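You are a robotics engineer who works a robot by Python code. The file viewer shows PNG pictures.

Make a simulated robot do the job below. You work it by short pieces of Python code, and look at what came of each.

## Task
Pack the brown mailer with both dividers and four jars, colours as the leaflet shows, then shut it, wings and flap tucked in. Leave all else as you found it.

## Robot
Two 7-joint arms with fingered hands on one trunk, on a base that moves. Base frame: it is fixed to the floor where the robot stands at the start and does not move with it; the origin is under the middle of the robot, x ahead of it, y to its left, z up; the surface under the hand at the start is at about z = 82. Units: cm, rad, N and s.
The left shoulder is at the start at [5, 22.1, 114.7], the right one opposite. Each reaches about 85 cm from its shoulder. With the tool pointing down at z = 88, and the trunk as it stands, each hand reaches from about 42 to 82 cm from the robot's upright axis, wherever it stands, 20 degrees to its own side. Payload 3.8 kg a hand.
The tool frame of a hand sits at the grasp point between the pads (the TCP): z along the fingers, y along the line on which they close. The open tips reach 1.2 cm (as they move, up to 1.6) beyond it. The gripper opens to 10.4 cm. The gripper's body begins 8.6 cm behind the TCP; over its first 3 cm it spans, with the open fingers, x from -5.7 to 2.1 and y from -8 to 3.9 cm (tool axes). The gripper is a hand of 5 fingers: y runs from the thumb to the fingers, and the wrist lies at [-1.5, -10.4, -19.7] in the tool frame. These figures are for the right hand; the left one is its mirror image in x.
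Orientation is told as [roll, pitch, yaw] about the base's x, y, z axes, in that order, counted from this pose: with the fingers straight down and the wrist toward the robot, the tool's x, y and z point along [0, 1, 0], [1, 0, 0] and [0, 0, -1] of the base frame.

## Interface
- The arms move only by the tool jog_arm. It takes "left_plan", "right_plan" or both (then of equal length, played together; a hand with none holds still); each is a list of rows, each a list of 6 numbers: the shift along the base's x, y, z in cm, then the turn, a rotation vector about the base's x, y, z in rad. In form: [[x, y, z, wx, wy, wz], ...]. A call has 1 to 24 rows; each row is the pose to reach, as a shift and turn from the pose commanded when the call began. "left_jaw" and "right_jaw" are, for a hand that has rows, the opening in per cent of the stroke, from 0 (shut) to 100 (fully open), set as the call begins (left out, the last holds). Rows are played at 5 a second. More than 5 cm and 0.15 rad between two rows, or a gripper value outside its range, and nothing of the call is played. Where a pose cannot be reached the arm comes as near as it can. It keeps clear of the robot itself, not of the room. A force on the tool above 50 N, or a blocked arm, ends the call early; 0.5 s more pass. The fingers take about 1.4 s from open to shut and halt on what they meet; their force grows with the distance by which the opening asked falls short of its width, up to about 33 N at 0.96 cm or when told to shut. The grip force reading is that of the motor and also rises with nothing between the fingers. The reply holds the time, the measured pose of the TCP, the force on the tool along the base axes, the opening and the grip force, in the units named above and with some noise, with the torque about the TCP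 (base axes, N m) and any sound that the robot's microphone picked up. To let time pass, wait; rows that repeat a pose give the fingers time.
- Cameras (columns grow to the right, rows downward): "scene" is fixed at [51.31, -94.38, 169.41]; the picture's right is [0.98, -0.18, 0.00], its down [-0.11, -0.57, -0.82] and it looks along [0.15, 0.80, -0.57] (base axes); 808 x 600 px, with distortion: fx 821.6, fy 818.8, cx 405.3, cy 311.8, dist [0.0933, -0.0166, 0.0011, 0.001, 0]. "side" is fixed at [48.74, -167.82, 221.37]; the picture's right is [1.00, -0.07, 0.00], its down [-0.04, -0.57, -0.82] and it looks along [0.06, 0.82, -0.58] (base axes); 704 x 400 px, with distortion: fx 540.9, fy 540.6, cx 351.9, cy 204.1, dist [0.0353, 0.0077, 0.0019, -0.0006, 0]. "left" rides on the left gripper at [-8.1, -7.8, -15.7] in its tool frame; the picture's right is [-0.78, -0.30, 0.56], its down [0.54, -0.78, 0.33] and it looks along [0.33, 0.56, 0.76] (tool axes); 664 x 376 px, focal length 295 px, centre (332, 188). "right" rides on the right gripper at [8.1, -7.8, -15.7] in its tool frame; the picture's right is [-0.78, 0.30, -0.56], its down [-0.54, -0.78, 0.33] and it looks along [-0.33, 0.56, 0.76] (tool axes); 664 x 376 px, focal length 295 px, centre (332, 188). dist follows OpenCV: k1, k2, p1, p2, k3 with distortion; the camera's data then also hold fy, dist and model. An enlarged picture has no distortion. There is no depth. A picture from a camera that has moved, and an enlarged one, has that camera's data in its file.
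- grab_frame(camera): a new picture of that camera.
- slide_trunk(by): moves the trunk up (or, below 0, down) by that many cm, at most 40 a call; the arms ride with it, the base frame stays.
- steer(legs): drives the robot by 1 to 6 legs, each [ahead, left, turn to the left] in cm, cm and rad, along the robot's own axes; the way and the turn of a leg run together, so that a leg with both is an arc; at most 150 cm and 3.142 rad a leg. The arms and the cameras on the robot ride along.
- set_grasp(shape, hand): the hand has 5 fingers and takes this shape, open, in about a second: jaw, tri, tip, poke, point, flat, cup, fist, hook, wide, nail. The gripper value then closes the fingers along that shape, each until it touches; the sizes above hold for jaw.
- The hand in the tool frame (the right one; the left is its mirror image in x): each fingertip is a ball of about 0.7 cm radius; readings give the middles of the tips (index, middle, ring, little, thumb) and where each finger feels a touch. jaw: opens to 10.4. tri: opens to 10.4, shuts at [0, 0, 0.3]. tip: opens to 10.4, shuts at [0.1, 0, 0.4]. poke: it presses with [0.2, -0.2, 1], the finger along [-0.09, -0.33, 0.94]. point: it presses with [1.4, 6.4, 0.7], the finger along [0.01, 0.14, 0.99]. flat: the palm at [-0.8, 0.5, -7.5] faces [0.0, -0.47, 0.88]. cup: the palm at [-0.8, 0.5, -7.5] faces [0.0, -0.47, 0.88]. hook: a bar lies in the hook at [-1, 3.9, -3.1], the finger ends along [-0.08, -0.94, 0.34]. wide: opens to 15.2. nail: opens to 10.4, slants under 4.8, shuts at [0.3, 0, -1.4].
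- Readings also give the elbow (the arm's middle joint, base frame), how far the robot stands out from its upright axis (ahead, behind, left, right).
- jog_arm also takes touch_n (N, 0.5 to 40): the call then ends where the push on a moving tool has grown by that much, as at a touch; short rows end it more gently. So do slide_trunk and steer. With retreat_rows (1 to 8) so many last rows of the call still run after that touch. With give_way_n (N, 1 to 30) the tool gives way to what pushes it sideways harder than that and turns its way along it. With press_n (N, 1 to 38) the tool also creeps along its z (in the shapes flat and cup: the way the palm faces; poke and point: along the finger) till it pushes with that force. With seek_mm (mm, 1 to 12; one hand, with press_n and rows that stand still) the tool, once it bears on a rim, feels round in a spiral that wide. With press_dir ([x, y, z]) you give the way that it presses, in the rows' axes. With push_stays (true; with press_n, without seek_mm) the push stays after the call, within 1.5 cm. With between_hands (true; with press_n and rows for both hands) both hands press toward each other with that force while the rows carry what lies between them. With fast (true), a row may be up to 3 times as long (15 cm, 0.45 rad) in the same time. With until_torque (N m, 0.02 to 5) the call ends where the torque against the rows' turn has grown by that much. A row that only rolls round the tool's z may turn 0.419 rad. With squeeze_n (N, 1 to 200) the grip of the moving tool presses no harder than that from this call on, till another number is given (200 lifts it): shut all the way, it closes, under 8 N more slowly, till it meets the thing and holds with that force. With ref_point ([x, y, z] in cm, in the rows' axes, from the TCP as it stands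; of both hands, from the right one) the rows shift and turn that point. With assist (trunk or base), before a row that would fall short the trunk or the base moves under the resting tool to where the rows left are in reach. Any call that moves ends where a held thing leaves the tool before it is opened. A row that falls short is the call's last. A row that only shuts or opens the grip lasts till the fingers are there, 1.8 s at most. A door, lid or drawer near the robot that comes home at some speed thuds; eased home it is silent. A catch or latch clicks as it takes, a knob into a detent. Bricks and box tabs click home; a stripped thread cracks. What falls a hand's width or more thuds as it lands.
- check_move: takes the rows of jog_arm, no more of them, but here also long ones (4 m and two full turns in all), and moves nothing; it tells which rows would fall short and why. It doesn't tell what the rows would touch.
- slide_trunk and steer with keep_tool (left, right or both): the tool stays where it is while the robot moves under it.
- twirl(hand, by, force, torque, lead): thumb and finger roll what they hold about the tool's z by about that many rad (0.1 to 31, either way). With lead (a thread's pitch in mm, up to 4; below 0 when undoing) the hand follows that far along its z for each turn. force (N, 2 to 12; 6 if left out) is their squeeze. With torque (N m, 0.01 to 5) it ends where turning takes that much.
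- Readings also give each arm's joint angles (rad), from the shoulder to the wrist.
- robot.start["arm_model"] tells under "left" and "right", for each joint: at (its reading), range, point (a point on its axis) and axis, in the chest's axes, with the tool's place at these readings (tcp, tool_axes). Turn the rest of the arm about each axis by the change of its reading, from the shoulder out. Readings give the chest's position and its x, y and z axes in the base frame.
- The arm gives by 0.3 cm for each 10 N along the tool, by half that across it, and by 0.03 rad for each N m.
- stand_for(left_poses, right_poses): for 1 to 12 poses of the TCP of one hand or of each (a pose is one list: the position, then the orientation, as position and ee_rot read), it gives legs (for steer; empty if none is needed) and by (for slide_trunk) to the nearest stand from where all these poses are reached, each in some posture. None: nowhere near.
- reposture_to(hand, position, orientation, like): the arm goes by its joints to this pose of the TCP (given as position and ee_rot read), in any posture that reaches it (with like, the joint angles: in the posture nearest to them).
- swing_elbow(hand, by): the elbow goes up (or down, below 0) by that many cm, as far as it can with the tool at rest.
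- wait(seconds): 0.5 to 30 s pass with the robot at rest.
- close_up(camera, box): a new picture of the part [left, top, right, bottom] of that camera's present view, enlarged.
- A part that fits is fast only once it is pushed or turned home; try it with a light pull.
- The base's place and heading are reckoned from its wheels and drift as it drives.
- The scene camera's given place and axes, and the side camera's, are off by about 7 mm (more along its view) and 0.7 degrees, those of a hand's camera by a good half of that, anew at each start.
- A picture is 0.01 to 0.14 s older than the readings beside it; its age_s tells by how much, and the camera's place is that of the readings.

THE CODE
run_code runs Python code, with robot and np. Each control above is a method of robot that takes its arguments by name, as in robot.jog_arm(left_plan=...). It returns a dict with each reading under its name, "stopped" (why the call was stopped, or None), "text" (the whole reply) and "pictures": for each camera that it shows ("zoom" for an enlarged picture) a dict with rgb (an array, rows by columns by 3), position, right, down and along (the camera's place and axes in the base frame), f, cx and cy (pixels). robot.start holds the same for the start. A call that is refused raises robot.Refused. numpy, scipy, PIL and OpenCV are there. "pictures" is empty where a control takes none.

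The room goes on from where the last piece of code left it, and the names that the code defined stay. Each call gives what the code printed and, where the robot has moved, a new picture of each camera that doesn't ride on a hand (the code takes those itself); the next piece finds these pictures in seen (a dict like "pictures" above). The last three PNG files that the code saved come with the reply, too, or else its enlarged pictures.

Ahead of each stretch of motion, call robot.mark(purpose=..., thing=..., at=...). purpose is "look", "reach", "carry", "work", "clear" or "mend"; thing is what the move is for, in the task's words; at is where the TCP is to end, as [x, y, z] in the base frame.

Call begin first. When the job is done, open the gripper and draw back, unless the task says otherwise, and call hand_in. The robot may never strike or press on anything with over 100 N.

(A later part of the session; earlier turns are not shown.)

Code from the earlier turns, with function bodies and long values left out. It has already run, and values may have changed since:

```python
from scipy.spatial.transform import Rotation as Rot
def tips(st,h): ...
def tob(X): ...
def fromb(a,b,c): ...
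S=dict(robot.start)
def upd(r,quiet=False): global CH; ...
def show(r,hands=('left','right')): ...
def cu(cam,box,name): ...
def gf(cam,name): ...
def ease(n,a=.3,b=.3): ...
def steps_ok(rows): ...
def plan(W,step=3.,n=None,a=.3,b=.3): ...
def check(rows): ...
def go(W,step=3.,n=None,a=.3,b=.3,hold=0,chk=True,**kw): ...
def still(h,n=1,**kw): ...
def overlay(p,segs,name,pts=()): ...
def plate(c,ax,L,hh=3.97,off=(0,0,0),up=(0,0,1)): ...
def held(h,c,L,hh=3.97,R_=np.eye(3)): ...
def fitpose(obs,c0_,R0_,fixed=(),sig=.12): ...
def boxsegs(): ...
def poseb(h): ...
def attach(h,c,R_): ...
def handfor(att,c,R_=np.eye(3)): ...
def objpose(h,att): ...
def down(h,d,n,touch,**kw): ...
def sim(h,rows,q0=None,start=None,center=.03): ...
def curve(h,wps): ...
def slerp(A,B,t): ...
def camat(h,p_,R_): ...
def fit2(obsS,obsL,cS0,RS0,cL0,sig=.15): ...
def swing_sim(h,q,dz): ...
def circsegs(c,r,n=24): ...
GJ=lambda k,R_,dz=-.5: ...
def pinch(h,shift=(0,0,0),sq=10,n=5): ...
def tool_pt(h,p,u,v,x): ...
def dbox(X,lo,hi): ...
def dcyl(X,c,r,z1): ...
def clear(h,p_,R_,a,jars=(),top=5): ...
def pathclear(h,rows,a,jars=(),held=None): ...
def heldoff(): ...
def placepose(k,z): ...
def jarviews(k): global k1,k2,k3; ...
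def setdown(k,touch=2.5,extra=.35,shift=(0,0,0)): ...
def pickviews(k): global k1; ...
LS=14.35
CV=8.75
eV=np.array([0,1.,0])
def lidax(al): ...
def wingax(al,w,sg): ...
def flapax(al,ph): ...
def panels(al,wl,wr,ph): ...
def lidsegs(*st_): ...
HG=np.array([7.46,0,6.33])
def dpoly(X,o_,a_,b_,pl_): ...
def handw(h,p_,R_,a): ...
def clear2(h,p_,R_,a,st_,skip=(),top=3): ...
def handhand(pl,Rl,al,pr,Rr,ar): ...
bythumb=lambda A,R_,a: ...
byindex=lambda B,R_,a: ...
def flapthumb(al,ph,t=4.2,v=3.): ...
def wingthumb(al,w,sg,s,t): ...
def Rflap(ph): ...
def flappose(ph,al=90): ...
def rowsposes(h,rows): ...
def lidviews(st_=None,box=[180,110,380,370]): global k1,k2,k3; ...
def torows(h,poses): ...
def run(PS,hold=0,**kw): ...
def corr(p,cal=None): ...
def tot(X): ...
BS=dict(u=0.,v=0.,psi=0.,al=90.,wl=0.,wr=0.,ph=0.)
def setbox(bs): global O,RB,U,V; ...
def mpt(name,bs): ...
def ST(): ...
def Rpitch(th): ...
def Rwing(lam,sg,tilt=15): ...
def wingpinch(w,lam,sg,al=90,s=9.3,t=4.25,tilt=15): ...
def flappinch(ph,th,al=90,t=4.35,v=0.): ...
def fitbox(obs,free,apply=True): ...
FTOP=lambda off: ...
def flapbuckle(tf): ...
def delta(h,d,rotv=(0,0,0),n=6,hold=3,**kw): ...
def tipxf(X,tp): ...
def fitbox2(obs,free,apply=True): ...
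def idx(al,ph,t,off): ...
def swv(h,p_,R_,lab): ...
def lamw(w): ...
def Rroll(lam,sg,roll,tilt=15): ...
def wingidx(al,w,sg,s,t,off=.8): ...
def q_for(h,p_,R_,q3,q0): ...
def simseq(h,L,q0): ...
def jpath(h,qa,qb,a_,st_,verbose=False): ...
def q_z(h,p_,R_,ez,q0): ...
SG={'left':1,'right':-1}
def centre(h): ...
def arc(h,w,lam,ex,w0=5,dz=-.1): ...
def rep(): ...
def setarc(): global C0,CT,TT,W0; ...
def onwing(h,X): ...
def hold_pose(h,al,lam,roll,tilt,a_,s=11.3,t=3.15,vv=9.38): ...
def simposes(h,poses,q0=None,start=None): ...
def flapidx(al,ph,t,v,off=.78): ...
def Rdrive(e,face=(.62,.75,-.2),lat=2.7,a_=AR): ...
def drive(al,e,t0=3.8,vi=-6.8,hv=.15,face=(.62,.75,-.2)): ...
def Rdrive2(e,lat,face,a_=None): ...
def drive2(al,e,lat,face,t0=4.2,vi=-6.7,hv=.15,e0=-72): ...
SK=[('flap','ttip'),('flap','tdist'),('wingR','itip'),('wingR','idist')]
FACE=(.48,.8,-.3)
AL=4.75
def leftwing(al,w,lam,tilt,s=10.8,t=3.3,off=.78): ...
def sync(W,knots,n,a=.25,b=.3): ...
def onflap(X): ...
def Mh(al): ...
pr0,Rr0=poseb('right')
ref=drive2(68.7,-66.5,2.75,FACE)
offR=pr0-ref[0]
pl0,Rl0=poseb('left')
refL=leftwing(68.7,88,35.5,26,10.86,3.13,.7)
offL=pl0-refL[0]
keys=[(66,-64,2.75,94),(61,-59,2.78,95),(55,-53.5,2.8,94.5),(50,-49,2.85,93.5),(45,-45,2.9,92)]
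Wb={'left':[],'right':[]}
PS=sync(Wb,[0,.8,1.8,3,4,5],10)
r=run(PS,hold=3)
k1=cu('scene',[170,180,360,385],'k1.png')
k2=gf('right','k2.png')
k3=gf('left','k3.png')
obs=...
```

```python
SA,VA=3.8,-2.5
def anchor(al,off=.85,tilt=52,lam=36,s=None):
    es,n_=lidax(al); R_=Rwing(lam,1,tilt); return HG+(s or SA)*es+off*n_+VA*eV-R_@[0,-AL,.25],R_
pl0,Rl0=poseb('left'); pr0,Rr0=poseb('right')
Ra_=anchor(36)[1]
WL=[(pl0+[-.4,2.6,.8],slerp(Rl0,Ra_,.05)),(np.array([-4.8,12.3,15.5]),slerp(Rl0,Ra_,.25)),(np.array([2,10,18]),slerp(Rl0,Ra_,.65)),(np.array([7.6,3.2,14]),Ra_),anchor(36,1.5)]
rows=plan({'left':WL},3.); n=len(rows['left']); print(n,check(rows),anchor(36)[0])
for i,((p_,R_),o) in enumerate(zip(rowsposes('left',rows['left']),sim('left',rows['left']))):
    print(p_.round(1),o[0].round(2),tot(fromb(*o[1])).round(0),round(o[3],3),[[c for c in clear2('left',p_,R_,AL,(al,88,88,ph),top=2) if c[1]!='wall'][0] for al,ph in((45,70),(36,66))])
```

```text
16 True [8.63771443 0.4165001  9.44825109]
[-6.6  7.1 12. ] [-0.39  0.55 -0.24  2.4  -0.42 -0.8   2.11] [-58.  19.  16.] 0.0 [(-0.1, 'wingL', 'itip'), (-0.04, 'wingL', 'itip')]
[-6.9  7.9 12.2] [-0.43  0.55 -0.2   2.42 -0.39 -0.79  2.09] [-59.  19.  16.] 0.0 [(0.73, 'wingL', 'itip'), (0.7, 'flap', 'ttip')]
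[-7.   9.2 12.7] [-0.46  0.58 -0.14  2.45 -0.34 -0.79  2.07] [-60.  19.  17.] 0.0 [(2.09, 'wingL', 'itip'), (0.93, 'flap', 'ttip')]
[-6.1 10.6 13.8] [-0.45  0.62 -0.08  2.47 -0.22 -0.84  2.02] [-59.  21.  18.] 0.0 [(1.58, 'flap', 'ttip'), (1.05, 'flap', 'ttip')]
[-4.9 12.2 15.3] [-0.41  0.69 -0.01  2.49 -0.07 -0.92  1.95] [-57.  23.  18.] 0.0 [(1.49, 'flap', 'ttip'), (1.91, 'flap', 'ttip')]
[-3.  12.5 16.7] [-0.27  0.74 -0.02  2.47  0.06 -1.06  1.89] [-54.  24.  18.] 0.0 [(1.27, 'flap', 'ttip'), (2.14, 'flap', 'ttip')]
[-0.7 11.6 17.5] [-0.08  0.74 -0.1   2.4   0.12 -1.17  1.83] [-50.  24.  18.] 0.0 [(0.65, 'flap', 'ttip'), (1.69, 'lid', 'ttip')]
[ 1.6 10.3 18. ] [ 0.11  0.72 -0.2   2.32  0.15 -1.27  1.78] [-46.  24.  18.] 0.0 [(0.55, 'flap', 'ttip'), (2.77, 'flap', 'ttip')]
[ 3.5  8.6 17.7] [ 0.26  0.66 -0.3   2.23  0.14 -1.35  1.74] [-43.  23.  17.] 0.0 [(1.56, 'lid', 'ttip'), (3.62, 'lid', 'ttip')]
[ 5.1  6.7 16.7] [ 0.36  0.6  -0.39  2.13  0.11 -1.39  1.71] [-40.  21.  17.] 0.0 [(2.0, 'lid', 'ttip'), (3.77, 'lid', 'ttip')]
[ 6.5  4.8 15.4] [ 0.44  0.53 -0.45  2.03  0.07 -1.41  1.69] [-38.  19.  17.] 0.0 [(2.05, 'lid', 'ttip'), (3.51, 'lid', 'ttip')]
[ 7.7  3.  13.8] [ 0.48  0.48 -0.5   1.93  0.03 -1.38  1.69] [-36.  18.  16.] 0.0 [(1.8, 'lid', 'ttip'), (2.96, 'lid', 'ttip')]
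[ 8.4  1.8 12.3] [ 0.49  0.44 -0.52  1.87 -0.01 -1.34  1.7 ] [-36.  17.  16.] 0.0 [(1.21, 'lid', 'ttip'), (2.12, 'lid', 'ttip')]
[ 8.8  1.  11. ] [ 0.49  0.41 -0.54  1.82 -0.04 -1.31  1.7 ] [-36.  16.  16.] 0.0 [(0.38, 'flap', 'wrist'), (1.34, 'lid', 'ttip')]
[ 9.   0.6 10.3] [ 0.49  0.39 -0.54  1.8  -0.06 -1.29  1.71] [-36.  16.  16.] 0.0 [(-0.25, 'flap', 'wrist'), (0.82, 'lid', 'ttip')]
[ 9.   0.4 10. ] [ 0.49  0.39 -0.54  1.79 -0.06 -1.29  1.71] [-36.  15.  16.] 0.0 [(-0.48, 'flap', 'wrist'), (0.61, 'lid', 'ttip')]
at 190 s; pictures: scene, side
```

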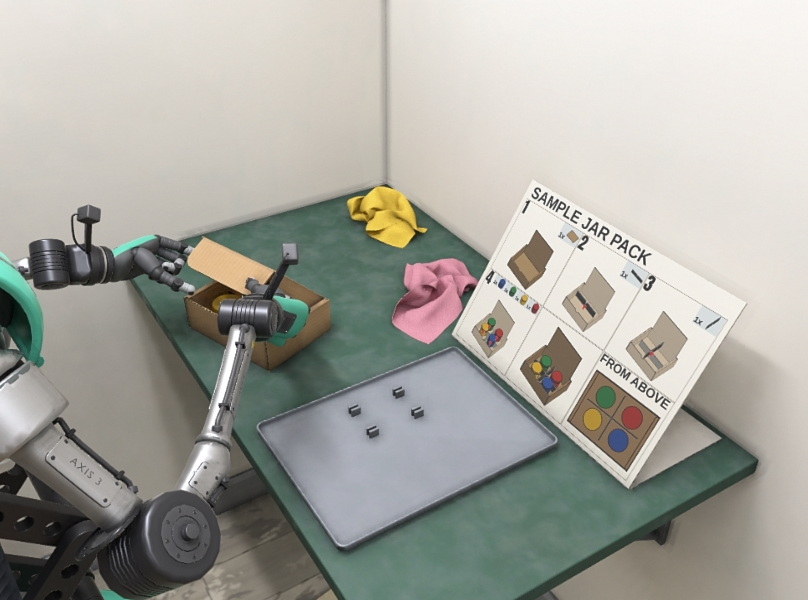

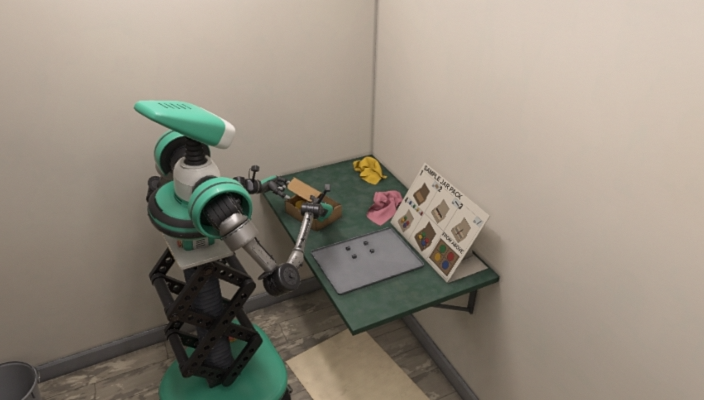

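```python
AR=3.3
def Mh(al): return np.interp(88.5-al,[0,6,12,22,44,63,90],[0,.12,.18,.23,.17,.16,.15])
FACE2=(.68,.68,-.27)
def thumbflap(al,ph,t,R_,v=-6.6,off=.8): return flapidx(al,ph,t,v,off)-R_@[0,-AR,.28],R_
RT=Rdrive2(-33,4.85,FACE2); print(RT.round(2), np.degrees(Rot.from_matrix(RT@Rr0.T).magnitude()))
offR=pr0-thumbflap(44.85,70,3.56,Rr0,-6.65,.8)[0]; print(offR.round(2))
keysR=[(44.8,70,3.56,.12),(44,69.5,3.55,.35),(41,68.5,3.5,.65),(37,68,3.42,.88),(33,68,3.35,1)]
WR=[(thumbflap(al,ph,t,slerp(Rr0,RT,f),-6.65)[0]+offR,slerp(Rr0,RT,f)) for al,ph,t,f in keysR]
Ra_=anchor(33)[1]
WL=[(pl0+[-.1,2.7,.6],Rl0),(np.array([-4.6,12.8,15.]),slerp(Rl0,Ra_,.12)),(np.array([2.2,10.6,18]),slerp(Rl0,Ra_,.6)),(np.array([7.6,3.4,14]),Ra_),anchor(33,1.35)]
rl=plan({'left':WL},2.7); n=len(rl['left'])
PSR=sync({'right':WR},[0,1.5,3.5,6,9,12],n-3,a=.1,b=.3)['right']; PSR+=PSR[-1:]*3
alr=np.r_[np.interp(ease(n-3,.1,.3)*12,[0,1.5,3.5,6,9,12],[44.85]+[k[0] for k in keysR]),[33]*3]
rows={'left':rl['left'],'right':torows('right',PSR)}; print(n,check(rows),steps_ok(rows['right']))
for i,((p_,R_),o,o2) in enumerate(zip(rowsposes('left',rows['left']),sim('left',rows['left']),sim('right',rows['right']))):
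    st_=(alr[i],88,88,69)
    print('%.0f'%alr[i],p_.round(1),'q4 %.2f'%o[0][3],tot(fromb(*o[1])).round(0)[1],[c for c in clear2('left',p_,R_,AL,st_,top=3) if c[1]!='wall'][:2],'| R q6 %.2f'%o2[0][5],clear2('right',*PSR[i],AR,st_,skip=[('flap','ttip'),('flap','tdist')],top=2),handhand(p_,R_,AL,*PSR[i],AR)[0])
ps=[thumbflap(al,ph,t,RT) for al,ph,t in[(27,55,3.9),(26,80,3.6),(26,103,3.3),(21,103,3.3),(17,102,3.3)]]
for (al,ph),(p_,R_),o in zip([(27,55),(26,80),(26,103),(21,103),(17,102)],ps,simposes('right',ps,sim('right',rows['right'])[-1][0],PSR[-1])):
    print(al,ph,p_.round(1),o[0],clear2('right',p_,R_,AR,(al,88,88,ph),skip=[('flap','ttip')],top=4),handhand(*anchor(al),AL,p_,R_,AR))
```

```text
[[ 0.45  0.57  0.69]
 [-0.1  -0.73  0.67]
 [ 0.89 -0.37 -0.28]] 25.199013261863005
[-0.06 -0.07 -0.17]
18 True True
45 [-6.6  7.  12. ] q4 2.40 19.0 [(-0.12, 'wingL', 'itip'), (2.16, 'flap', 'mid')] | R q6 -0.83 [(-0.2, 'wingR', 'itip'), (1.02, 'flap', 'tIP')] 10.5
45 [-6.7  7.8 12.1] q4 2.41 18.0 [(0.59, 'wingL', 'itip'), (2.48, 'flap', 'ttip')] | R q6 -0.85 [(-0.01, 'wingR', 'itip'), (1.04, 'flap', 'tIP')] 11.2
44 [-6.7  8.9 12.4] q4 2.43 19.0 [(1.78, 'wingL', 'itip'), (2.25, 'flap', 'ttip')] | R q6 -0.86 [(0.22, 'wingR', 'itip'), (1.08, 'flap', 'tIP')] 12.2
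44 [-6.2 10.4 13. ] q4 2.44 20.0 [(1.65, 'flap', 'ttip'), (3.25, 'wingL', 'itip')] | R q6 -0.88 [(0.49, 'wingR', 'itip'), (1.12, 'flap', 'tIP')] 13.2
43 [-5.2 11.9 14.2] q4 2.46 21.0 [(1.25, 'flap', 'ttip'), (4.3, 'wingL', 'ttip')] | R q6 -0.90 [(0.75, 'wingR', 'itip'), (1.21, 'flap', 'tIP')] 14.4
42 [-3.9 13.1 15.6] q4 2.47 23.0 [(1.71, 'flap', 'ttip'), (3.72, 'lid', 'ttip')] | R q6 -0.91 [(1.01, 'wingR', 'itip'), (1.25, 'flap', 'tIP')] 15.4
41 [-2.  12.8 16.7] q4 2.44 24.0 [(1.53, 'flap', 'ttip'), (1.75, 'lid', 'ttip')] | R q6 -0.91 [(1.22, 'wingR', 'itip'), (1.3, 'flap', 'tIP')] 15.2
39 [ 0.  12.  17.5] q4 2.38 24.0 [(1.07, 'lid', 'ttip'), (1.19, 'flap', 'ttip')] | R q6 -0.91 [(1.35, 'flap', 'tIP'), (1.39, 'wingR', 'itip')] 14.9
38 [ 1.9 10.8 18. ] q4 2.31 24.0 [(2.47, 'flap', 'ttip'), (2.47, 'lid', 'ttip')] | R q6 -0.90 [(1.38, 'flap', 'tIP'), (1.53, 'wingR', 'itip')] 14.6
37 [ 3.6  9.2 17.7] q4 2.23 23.0 [(3.56, 'lid', 'ttip'), (3.82, 'flap', 'ttip')] | R q6 -0.89 [(1.42, 'flap', 'tIP'), (1.63, 'wingR', 'itip')] 13.9
35 [ 4.9  7.5 17. ] q4 2.15 22.0 [(4.01, 'lid', 'ttip'), (4.62, 'flap', 'tIP')] | R q6 -0.88 [(1.46, 'flap', 'tIP'), (1.72, 'wingR', 'itip')] 13.3
34 [ 6.2  5.7 15.9] q4 2.06 20.0 [(3.98, 'lid', 'ttip'), (5.32, 'wingL', 'lit')] | R q6 -0.87 [(1.48, 'flap', 'tIP'), (1.77, 'wingR', 'itip')] 12.7
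34 [ 7.3  3.9 14.5] q4 1.97 19.0 [(3.56, 'lid', 'ttip'), (4.83, 'wingL', 'lit')] | R q6 -0.86 [(1.5, 'flap', 'tIP'), (1.8, 'wingR', 'itip')] 12.3
33 [ 8.1  2.5 13. ] q4 1.90 17.0 [(2.81, 'lid', 'ttip'), (4.31, 'wingL', 'lit')] | R q6 -0.86 [(1.51, 'flap', 'tIP'), (1.81, 'wingR', 'itip')] 11.9
33 [ 8.4  1.5 11.7] q4 1.85 17.0 [(1.91, 'lid', 'ttip'), (3.66, 'wingL', 'lit')] | R q6 -0.85 [(1.51, 'flap', 'tIP'), (1.82, 'wingR', 'itip')] 11.7
33 [ 8.6  0.9 10.6] q4 1.82 16.0 [(1.15, 'lid', 'ttip'), (2.87, 'flap', 'wrist')] | R q6 -0.85 [(1.51, 'flap', 'tIP'), (1.82, 'wingR', 'itip')] 11.0
33 [ 8.7  0.6 10. ] q4 1.80 16.0 [(0.67, 'lid', 'ttip'), (2.37, 'flap', 'wrist')] | R q6 -0.85 [(1.51, 'flap', 'tIP'), (1.82, 'wingR', 'itip')] 10.4
33 [8.8 0.4 9.7] q4 1.79 15.0 [(0.46, 'lid', 'ttip'), (2.16, 'flap', 'wrist')] | R q6 -0.85 [(1.51, 'flap', 'tIP'), (1.82, 'wingR', 'itip')] 10.2
27 55 [-7.5 -9.2 10.6] [-0.09  0.2  -0.51  2.13 -0.16 -0.81  2.  ] [(0.6, 'flap', 'tdist'), (1.69, 'wingR', 'itip'), (2.56, 'wallR', 'itip'), (3.04, 'front', 'itip')] (10.6, 'wrist', 'ttip')
26 80 [-6.5 -9.2  9. ] [-0.08  0.17 -0.49  2.07 -0.16 -0.76  1.97] [(0.76, 'flap', 'tdist'), (1.28, 'wallR', 'itip'), (1.66, 'wingR', 'itip'), (2.2, 'front', 'ring')] (10.9, 'wrist', 'ttip')
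26 103 [-5.3 -9.2  8.4] [-0.05  0.14 -0.48  2.01 -0.15 -0.74  1.95] [(0.76, 'flap', 'tdist'), (0.91, 'wallR', 'itip'), (1.45, 'front', 'ring'), (1.66, 'wingR', 'itip')] (10.1, 'tIP', 'ttip')
21 103 [-5.5 -9.2  7.2] [-0.08  0.13 -0.47  1.99 -0.15 -0.7   1.93] [(0.7, 'wallR', 'itip'), (0.75, 'flap', 'tdist'), (0.96, 'front', 'mid'), (1.65, 'wingR', 'itip')] (10.2, 'tIP', 'ttip')
17 102 [-5.7 -9.2  6.2] [-0.09  0.12 -0.46  1.97 -0.15 -0.67  1.92] [(0.25, 'front', 'ttip'), (0.7, 'wallR', 'itip'), (0.73, 'flap', 'tdist'), (1.64, 'wingR', 'itip')] (10.4, 'tIP', 'ttip')
at 190 s; pictures: scene, side
```

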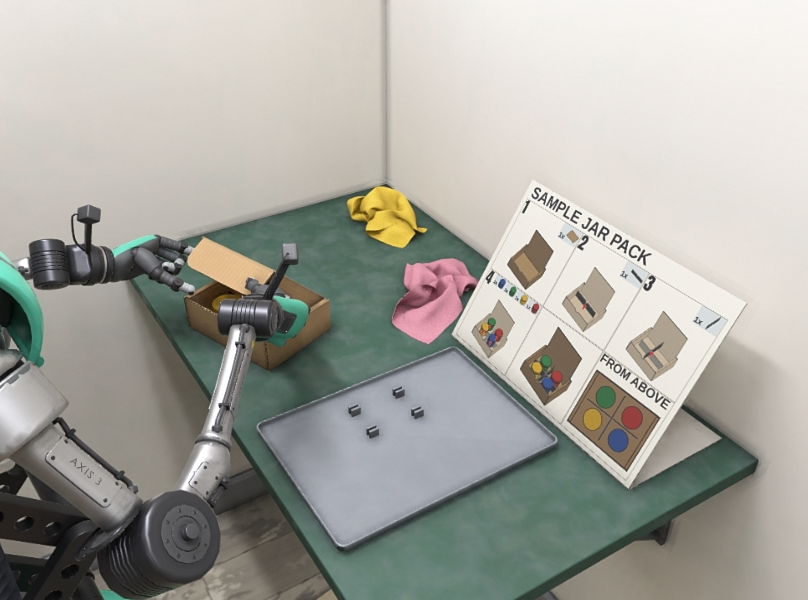

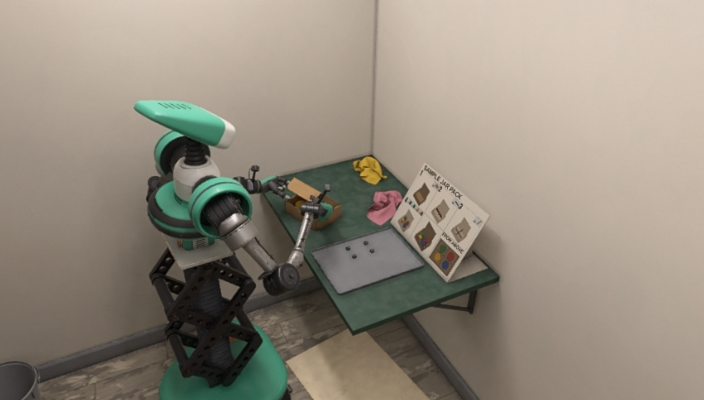

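```python
PSR=[(p_+np.array([.2,0,0])*min(1,(i+1)/6),R_) for i,(p_,R_) in enumerate(PSR)]
rows['right']=torows('right',PSR); assert steps_ok(rows['right']) and check(rows)
robot.mark(purpose='reach',thing='lid',at=fromb(*WL[-1][0]).tolist())
r=robot.jog_arm(left_plan=rows['left'].tolist()+[rows['left'][-1].tolist()]*2,right_plan=rows['right'].tolist()+[rows['right'][-1].tolist()]*2); upd(r,True); show(r); rep()
k1=cu('scene',[170,190,360,385],'k1.png'); k2=gf('right','k2.png'); k3=gf('left','k3.png')
```

```text
t 193.8 stopped: None {'left_mean force': [0.01, -0.03, -0.19], 'right_mean force': [-0.84, 0.38, 1.48], 'right_touch': [None, None, None, None, [-0.28, -3.01, 0.76]], "left joints allow a turn about the tool's z of": [6.283, -1.92], "right joints allow a turn about the tool's z of": [1.92, -0.873]}
  left [8.8  0.34 9.66] y [0.808 0.59  0.   ] z [ 0.361 -0.494 -0.791] F [ 0.2 -0.7  0.1] gap 8.07 grip 0.1 q [ 0.56  0.49 -0.67  1.79  0.   -1.29  1.83] elb [-27.  31.  18.]
  right [-5.76 -9.3  11.48] y [ 0.57  -0.731 -0.375] z [ 0.684  0.675 -0.276] F [-0.4  0.9  1.5] gap 5.31 grip 0.1 q [ 0.18  0.46 -0.72  2.1  -0.17 -0.89  2.37] elb [-53. -33.  13.]
left idx [12.74  2.94  9.33] thumb [ 5.02 -2.65  9.45] F [-0.01 -0.03 -0.19] T [-0.01  0.02  0.  ] elb [-35.  18.  18.]
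right idx [ -3.59 -11.52  10.12] thumb [-7.51 -6.57 12.68] F [-0.39  0.84  1.48] T [0.05 0.05 0.  ] elb [-38. -50.  13.]
at 194 s; pictures: scene, side, k1.png, k2.png, k3.png
```

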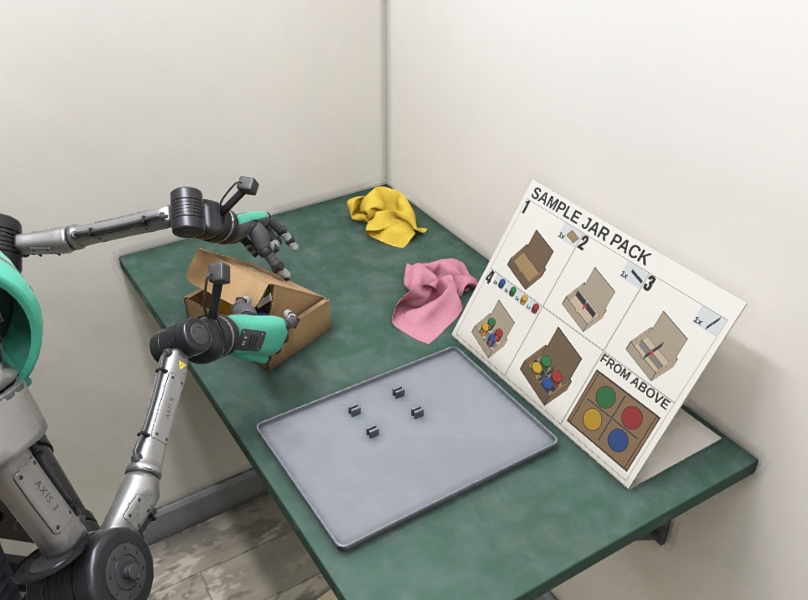

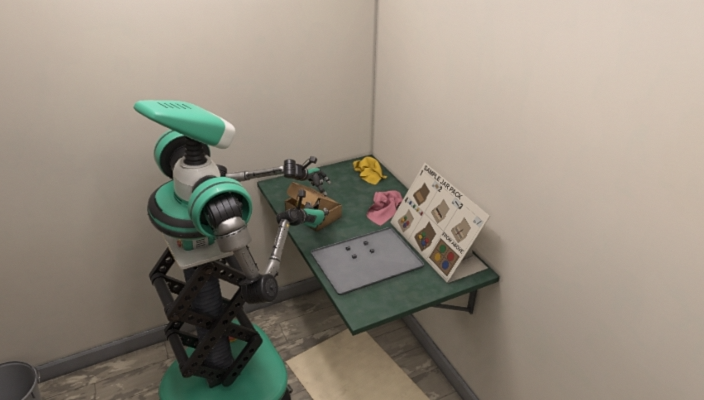

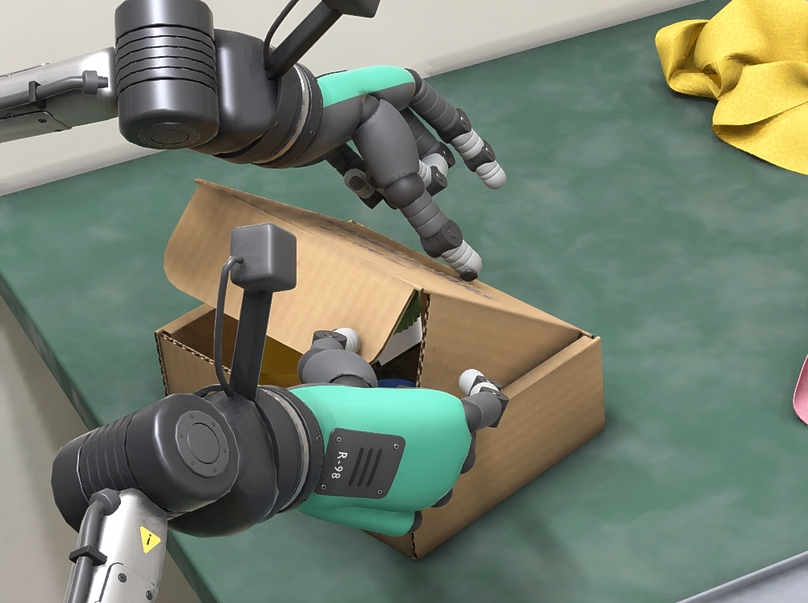

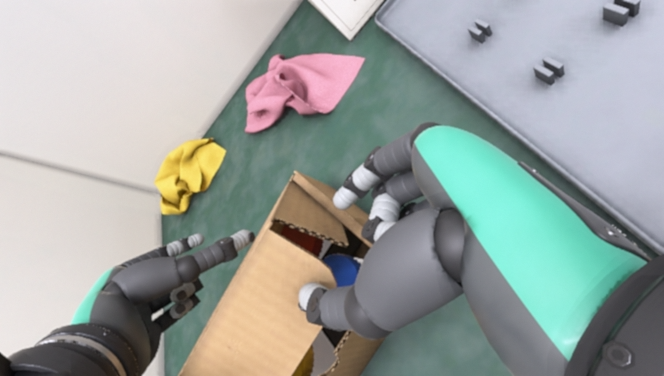

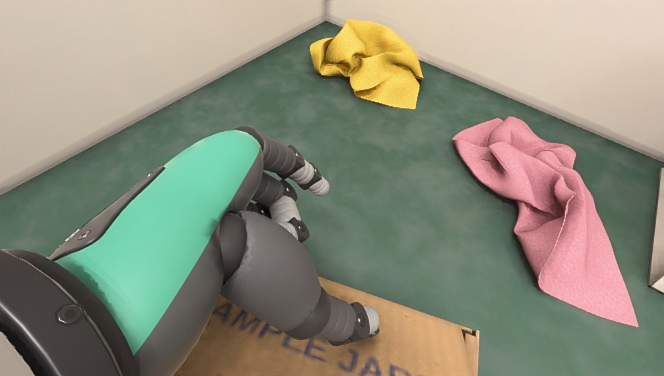

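```python
obs=[(k1,'FRb',418,559),(k1,'BRb',605,426),(k1,'BRt',601,338),(k1,'FLt',154,332),
(k1,('lid',LS,CV),196,180),(k1,('lid',LS,-CV),418,288),(k1,('wr',13.7,.15),426,293),(k1,FTOP(0),205,303),(k1,FTOP(0),290,346),
(k2,('lid',LS,-CV),268,226),(k2,('wr',11.8,5.35),346,245),(k2,FTOP(0),300,362),(k2,'BRt',295,171),(k3,'BRt',479,331)]
BS['al']=33; BS['ph']=68
fitbox2(obs,['u','v','psi','al','ph'],apply=True); BS['wl']=88; BS['wr']=88
print('thumb',onflap(tob(tips(S,'right')[4])))
def onlid(X): es,n_=lidax(BS['al']); return np.round([(X-HG)@es,X[1],(X-HG)@n_],2)
print('left thumb',onlid(tob(tips(S,'left')[4])))
rep()
lidviews(ST(),[170,190,360,385])
```

```text
{'u': (0.9, 0.06), 'v': (-1.74, 0.07), 'psi': (19.68, 0.32), 'al': (36.87, 0.31), 'ph': (73.4, 8.34)} [-0.8  0.5 -0.1  1.3 -0.8 -0.1 -0.4 -0.9 -0.8  0.1  1.6  1.4  1.   1.2
 -0.7 -0.1  0.9 -1.1 -2.1  3.  -0.9 -0.5  0.1 -0.1 -0.4]
thumb [-6.6   4.21  0.3 ]
left thumb [ 3.86 -2.77  1.  ]
left idx [12.74  2.76  9.33] thumb [ 4.97 -2.77  9.45] F [-0.01 -0.03 -0.19] T [-0.01  0.02  0.  ] elb [-35.  18.  18.]
right idx [ -3.69 -11.57  10.12] thumb [-7.58 -6.6  12.68] F [-0.38  0.84  1.48] T [0.05 0.05 0.  ] elb [-38. -50.  13.]
at 194 s; pictures: k1.png, k2.png, k3.png
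```

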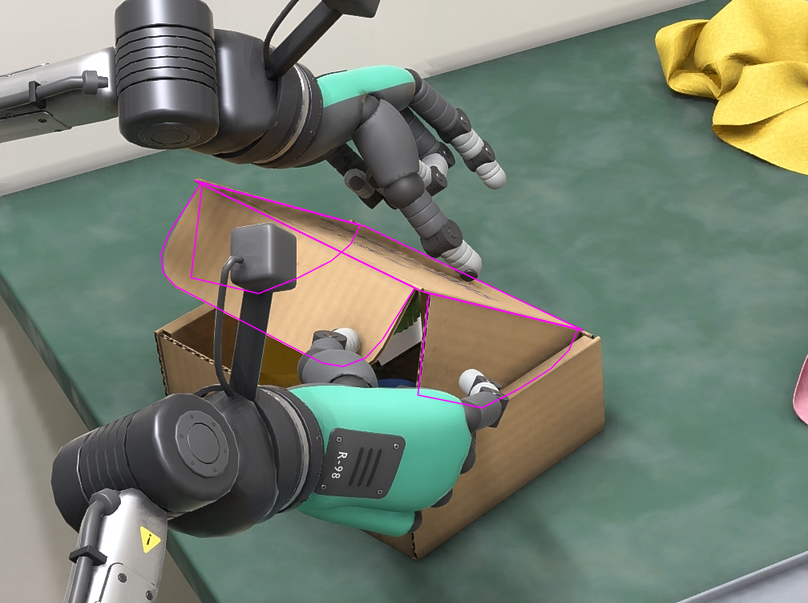

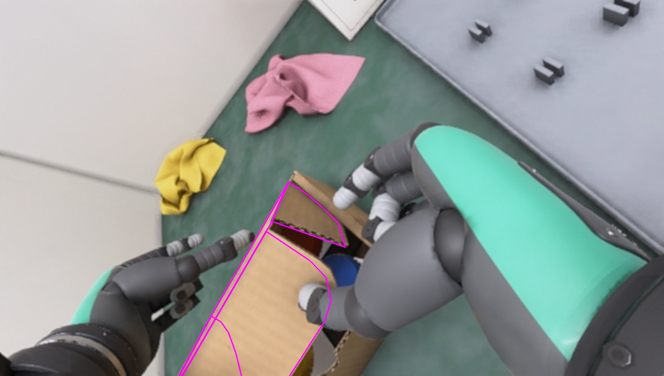

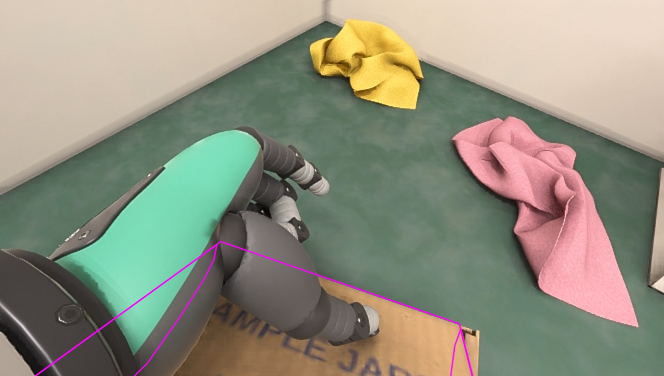

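```python
pl0,Rl0=poseb('left'); pr0,Rr0=poseb('right')
TL=tob(tips(S,'left')[4]); TR=tob(tips(S,'right')[4]); cl=pl0-TL; cr_=pr0-TR
def lidpt(al,s,v,off): es,n_=lidax(al); return HG+s*es+off*n_+v*eV
# flap angle now, from the thumb's contact
phs=np.arange(60,100,.5); crs=HG+LS*lidax(36.9)[0]; ph0=phs[np.argmin([abs((TR-crs)@flapax(36.9,p)[1]-.75) for p in phs])]; t0=(TR-crs)@flapax(36.9,ph0)[0]; print(ph0,t0)
keys=[(36.5,.75,ph0),(34,.6,ph0+1),(31,.55,ph0+6),(29,.52,ph0+14),(28.3,.5,100),(28,.5,104)]
Wb={'left':[],'right':[]}
for al,off,ph in keys:
    t=t0-.7*np.radians((ph-al)-(ph0-36.9))
    Wb['left'].append((lidpt(al,3.86+.7*np.radians(36.9-al),-2.77,off)+cl,Rl0)); Wb['right'].append((flapidx(al,ph,t,-6.6,.75-.2*(ph-ph0)/25)+cr_,Rr0))
print([w[0].round(2) for w in Wb['right']],t)
PS=sync(Wb,[0,1,2,3,4,5,6],10)
robot.mark(purpose='work',thing='flap',at=fromb(*PS['right'][-1][0]).tolist())
r=run(PS,hold=3); rep(); print(r.get('left_touch'),r.get('right_touch'))
k1=cu('scene',[170,230,340,385],'k1.png'); k2=gf('right','k2.png'); k3=cu('right',[230,190,430,376],'k3.png')
```

```text
79.5 4.157657991983592
[array([-5.89, -9.34, 11.38]), array([-6.07, -9.34, 10.68]), array([-6.01, -9.34,  9.66]), array([-5.61, -9.34,  8.85]), array([-5.2 , -9.34,  8.5 ]), array([-4.93, -9.34,  8.36])] 3.7496000128673175
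t 196.5 stopped: None {'left_mean force': [3.64, 2.96, 3.85], 'left_touch': [None, None, None, None, [0.46, -5.18, 1.01]], 'right_mean force': [-2.18, -2.84, 0.83], 'right_touch': [None, None, None, None, [0.09, -3.18, 0.7]], "left joints allow a turn about the tool's z of": [6.283, -1.92], "right joints allow a turn about the tool's z of": [2.094, -0.698]}
  left [8.1  0.41 9.14] y [ 0.809  0.588 -0.004] z [ 0.36  -0.5   -0.788] F [ 6.7 -0.4  3.7] gap 8.1 grip 0.0 q [ 0.53  0.49 -0.67  1.81 -0.02 -1.29  1.85] elb [-27.  31.  17.]
  right [-5.06 -9.42  8.28] y [ 0.568 -0.735 -0.372] z [ 0.688  0.671 -0.275] F [-3.  -0.6  1.1] gap 5.41 grip 0.1 q [ 0.17  0.44 -0.74  2.   -0.21 -0.8   2.4 ] elb [-53. -32.  13.]
left idx [12.04  2.99  8.79] thumb [ 4.35 -2.67  9.02] F [ 4.69 -0.17  3.85] T [-0.11  0.15  0.23] elb [-35.  18.  17.]
right idx [ -2.89 -11.65   6.93] thumb [-6.96 -6.6   9.57] F [-3.51 -0.7   0.83] T [-0.01 -0.06  0.08] elb [-39. -50.  13.]
[None, None, None, None, [0.46, -5.18, 1.01]] [None, None, None, None, [0.09, -3.18, 0.7]]
at 197 s; pictures: scene, side, k1.png, k2.png, k3.png
```

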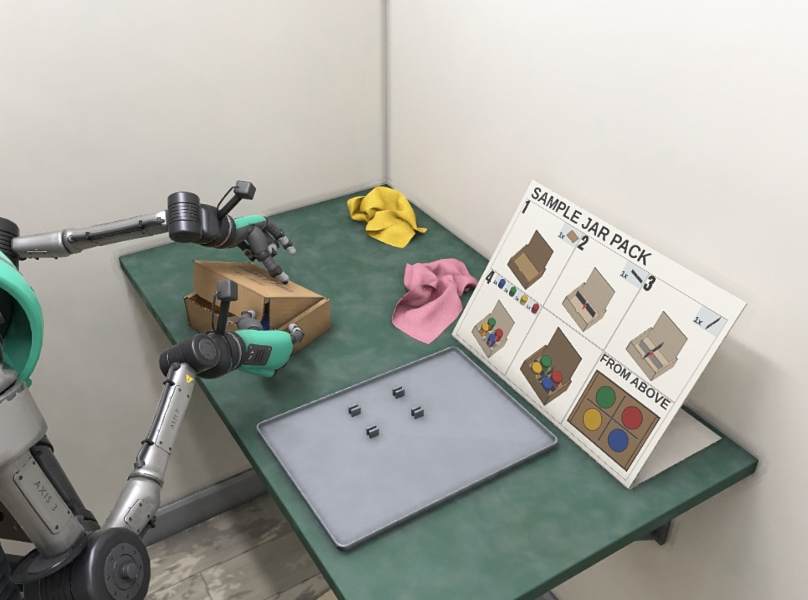

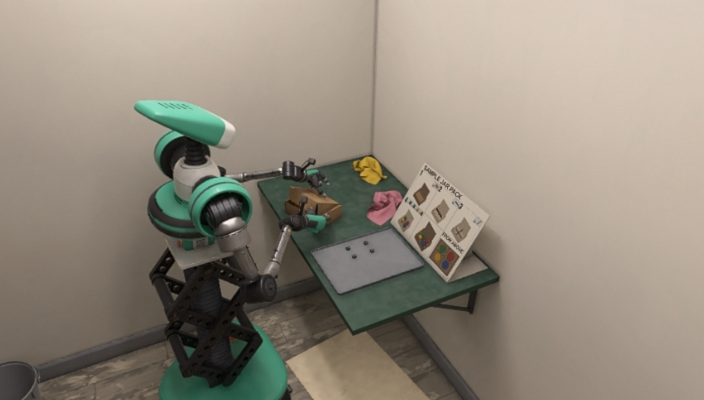

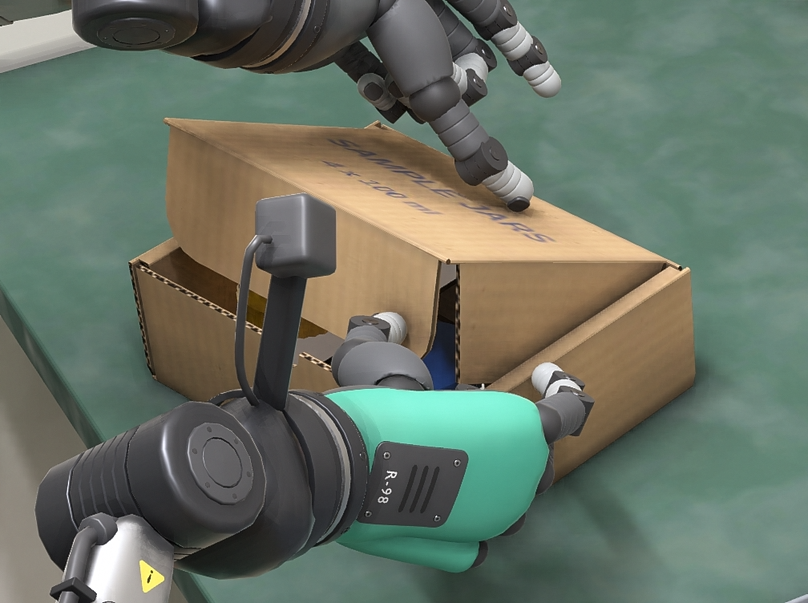

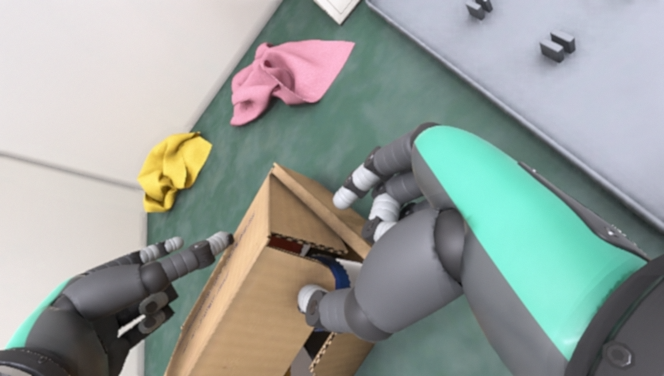

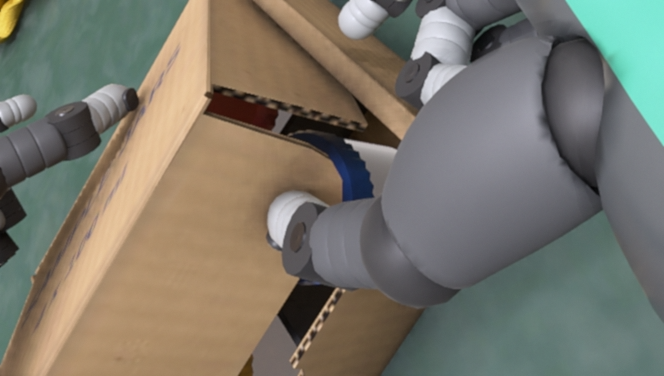

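```python
obs=[(k1,'BRb',696,381),(k1,'BRt',690,270),(k1,'FLt',128,262),(k1,'FLb',156,381),
(k1,('lid',LS,CV),166,120),(k1,('lid',LS,-CV),448,262),(k1,('wr',13.7,.15),458,264),(k1,FTOP(0),225,277),(k1,FTOP(0),320,327),
(k3,('lid',LS,-CV),207,93),(k3,('wr',11.8,5.35),366,128),(k3,FTOP(0),275,317),(k3,FTOP(0),245,364),(k2,'BRt',275,164),
(k1,('line',('pt',(-7.47,9,6.33)),('pt',(-7.47,-9,6.33))),200,302),(k3,('line',('pt',(-7.47,9,6.33)),('pt',(-7.47,-9,6.33))),320,330)]
BS['al']=28; BS['ph']=102
fitbox2(obs,['u','v','psi','al','ph'],apply=True)
print('thumb',onflap(tob(tips(S,'right')[4])),'left thumb',onlid(tob(tips(S,'left')[4])))
tipf=flapidx(BS['al'],BS['ph'],5.6,0,.15); print('flap tip outer',tipf,'radius',np.linalg.norm(tipf-HG))
overlay(k1,lidsegs(*ST()),'k1.png'); overlay(k3,lidsegs(*ST()),'k3.png'); m1=cu('scene',[190,275,250,325],'m1.png')
```

```text
{'u': (0.82, 0.04), 'v': (-2.05, 0.06), 'psi': (19.7, 0.25), 'al': (28.48, 0.24), 'ph': (101.04, 0.81)} [ 0.5  3.5  0.2  1.8 -0.   1.  -3.6 -1.3 -0.3  0.3  0.8  0.5  0.8  1.3
  0.3  0.5 -1.2  1.5 -1.2 -0.7 -0.2 -0.3  0.3 -0.8  0.3 -0.8]
thumb [-6.33  3.92  0.46] left thumb [ 3.85 -2.41  0.97]
flap tip outer [-6.97511749  0.          7.87433464] radius 14.51749242505937
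at 197 s; pictures: k1.png, k3.png, m1.png
```

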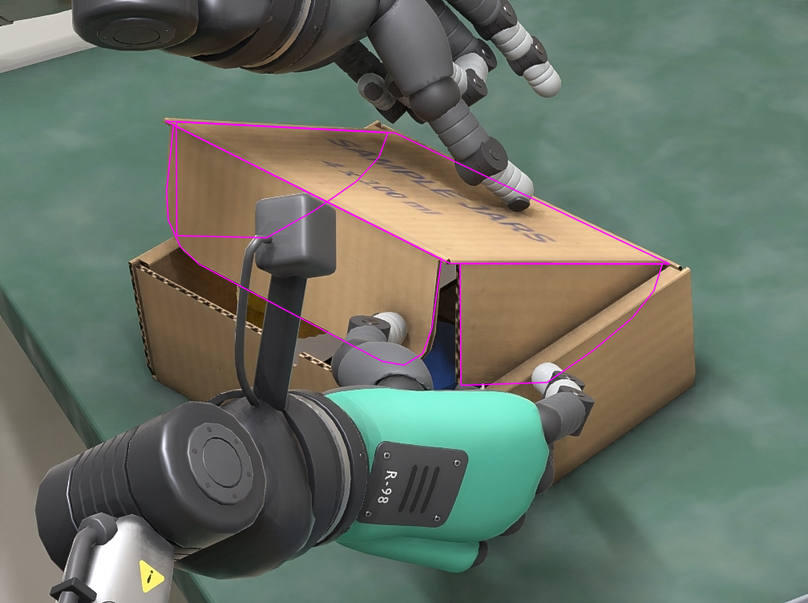

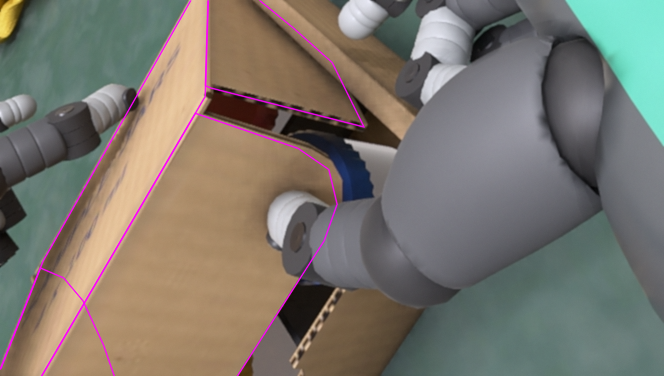

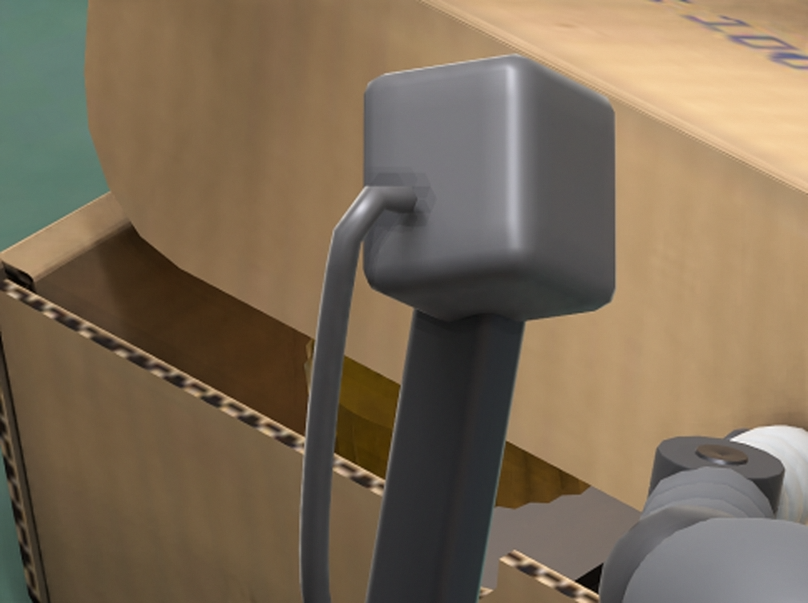

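```python
pl0,Rl0=poseb('left'); pr0,Rr0=poseb('right')
TL=tob(tips(S,'left')[4]); TR=tob(tips(S,'right')[4]); cl=pl0-TL; cr_=pr0-TR
sL,vL,oL=onlid(TL); vR,tR_,oR=onflap(TR)
keys=[(28,104.5),(26,105.7),(22.5,105.7),(19.3,105.5)]
Wb={'left':[],'right':[]}
for al,ph in keys:
    t=tR_-.7*np.radians((ph-al)-(101-28.5))
    Wb['left'].append((lidpt(al,sL+.7*np.radians(28.5-al),vL,oL-.04)+cl,Rl0)); Wb['right'].append((flapidx(al,ph,t,vR,oR)+cr_,Rr0))
print([(w[0]-cr_).round(2) for w in Wb['right']],clear2('right',*Wb['right'][-1],3.4,(19.3,88,88,105),skip=[('flap','ttip')],top=4))
PS=sync(Wb,[0,.7,1.5,2.7,3.8],7)
robot.mark(purpose='work',thing='flap',at=fromb(*PS['right'][-1][0]).tolist())
r=run(PS,hold=3); rep(); print(r.get('left_touch'),r.get('right_touch'))
k1=cu('scene',[170,230,340,385],'k1.png'); m1=cu('scene',[190,275,250,325],'m1.png'); k3=cu('right',[230,190,430,376],'k3.png')
```

```text
[array([-6.56, -6.33,  9.41]), array([-6.58, -6.33,  8.93]), array([-6.7 , -6.33,  8.11]), array([-6.79, -6.33,  7.36])] [(0.19, 'flap', 'tdist'), (0.34, 'front', 'ttip'), (0.53, 'wallR', 'mid'), (1.64, 'wingR', 'itip')]
t 198.6 stopped: None {'left_mean force': [3.64, 0.95, 4.83], 'left_touch': [None, None, None, None, [0.55, -4.98, 1.04]], 'right_mean force': [-2.91, -2.15, 0.56], 'right_touch': [None, None, None, None, [0.31, -3.24, 0.72]], "left joints allow a turn about the tool's z of": [6.283, -1.92], "right joints allow a turn about the tool's z of": [2.269, -0.698]}
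  left [7.79 0.5  8.67] y [ 0.809  0.587 -0.004] z [ 0.36  -0.502 -0.786] F [ 3.4 -1.3  5.3] gap 7.93 grip 0.0 q [ 0.52  0.49 -0.67  1.82 -0.03 -1.29  1.86] elb [-28.  31.  17.]
  right [-4.85 -9.08  5.99] y [ 0.567 -0.735 -0.372] z [ 0.689  0.671 -0.275] F [-3.9  0.2  0.1] gap 5.42 grip 0.1 q [ 0.14  0.42 -0.73  1.95 -0.25 -0.73  2.41] elb [-53. -31.  13.]
left idx [11.74  3.08  8.32] thumb [ 4.08 -2.37  8.55] F [ 3.36 -1.68  4.83] T [-0.17  0.15  0.17] elb [-36.  18.  17.]
right idx [ -2.69 -11.31   4.64] thumb [-6.64 -6.34  7.14] F [-3.61  0.3   0.56] T [0.03 0.01 0.1 ] elb [-39. -49.  13.]
[None, None, None, None, [0.55, -4.98, 1.04]] [None, None, None, None, [0.31, -3.24, 0.72]]
at 199 s; pictures: scene, side, k1.png, m1.png, k3.png
```

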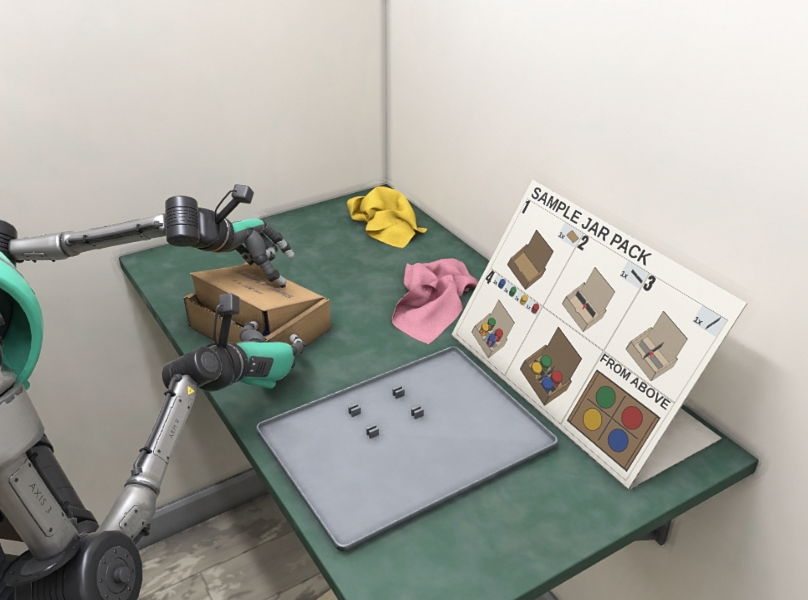

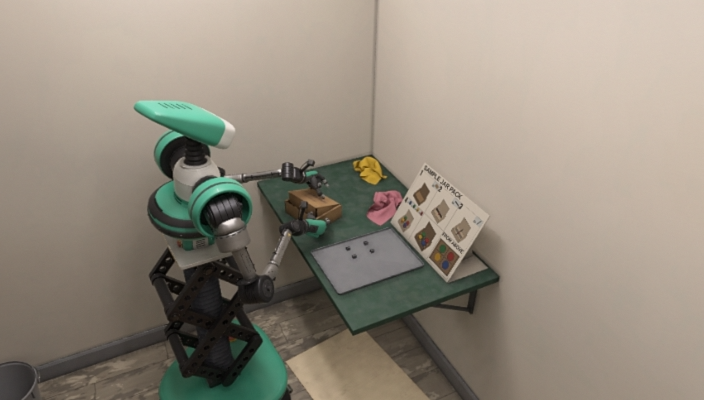

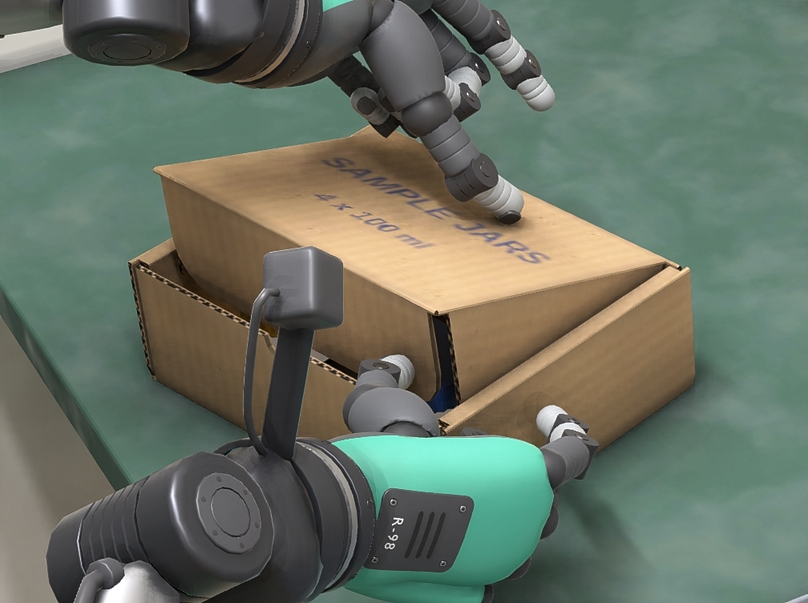

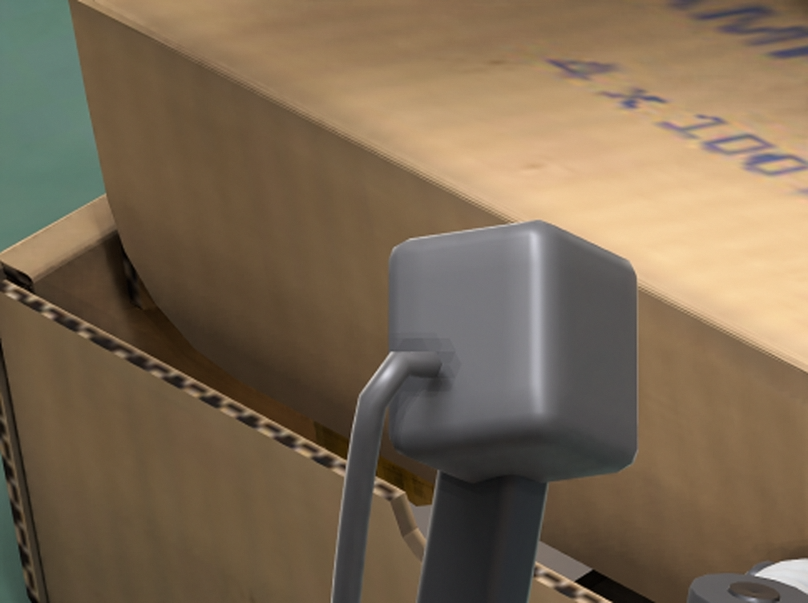

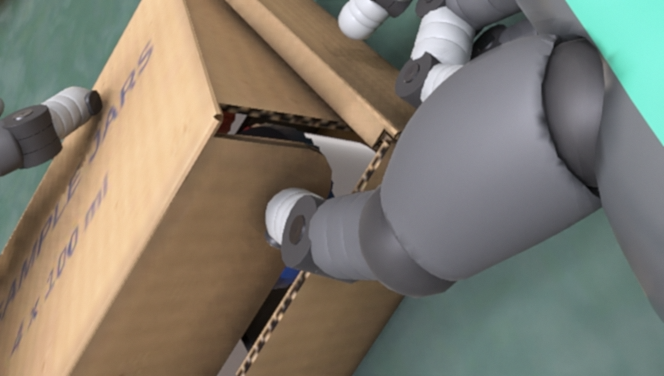

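```python
obs=[(k1,'BRb',696,381),(k1,'BRt',690,270),(k1,'FLt',128,262),(k1,'FRt',443,430),
(k1,('lid',LS,CV),153,169),(k1,('lid',LS,-CV),438,313),(m1,FTOP(0),250,384),(m1,FTOP(0),570,560),
(k3,('lid',LS,-CV),218,118),(k3,FTOP(0),270,285),(k3,FTOP(0),238,340),
(k1,('line',('pt',(-7.47,9,6.33)),('pt',(-7.47,-9,6.33))),200,302),(k3,('line',('pt',(-7.47,9,6.33)),('pt',(-7.47,-9,6.33))),275,320)]
BS['al']=19; BS['ph']=106
fitbox2(obs,['u','v','psi','al','ph'],apply=True)
print('thumb',onflap(tob(tips(S,'right')[4])),'left thumb',onlid(tob(tips(S,'left')[4])))
tipf=flapidx(BS['al'],BS['ph'],5.6,0,.15); print('flap tip outer',tipf,'radius',np.linalg.norm(tipf-HG))
```

```text
{'u': (0.88, 0.04), 'v': (-1.83, 0.06), 'psi': (19.96, 0.23), 'al': (18.94, 0.24), 'ph': (109.05, 0.57)} [ 0.1  1.7 -0.2  0.  -0.3 -0.   1.8  1.1  0.9  0.6  0.   0.6  1.1 -1.6
 -1.1  1.2  0.8 -0.3 -0.7 -0.1]
thumb [-6.49  3.85  0.7 ] left thumb [ 4.06 -2.56  0.95]
flap tip outer [-6.25249543  0.          5.38786739] radius 13.744822471945499
at 199 s; pictures: none, as the robot has not moved
```

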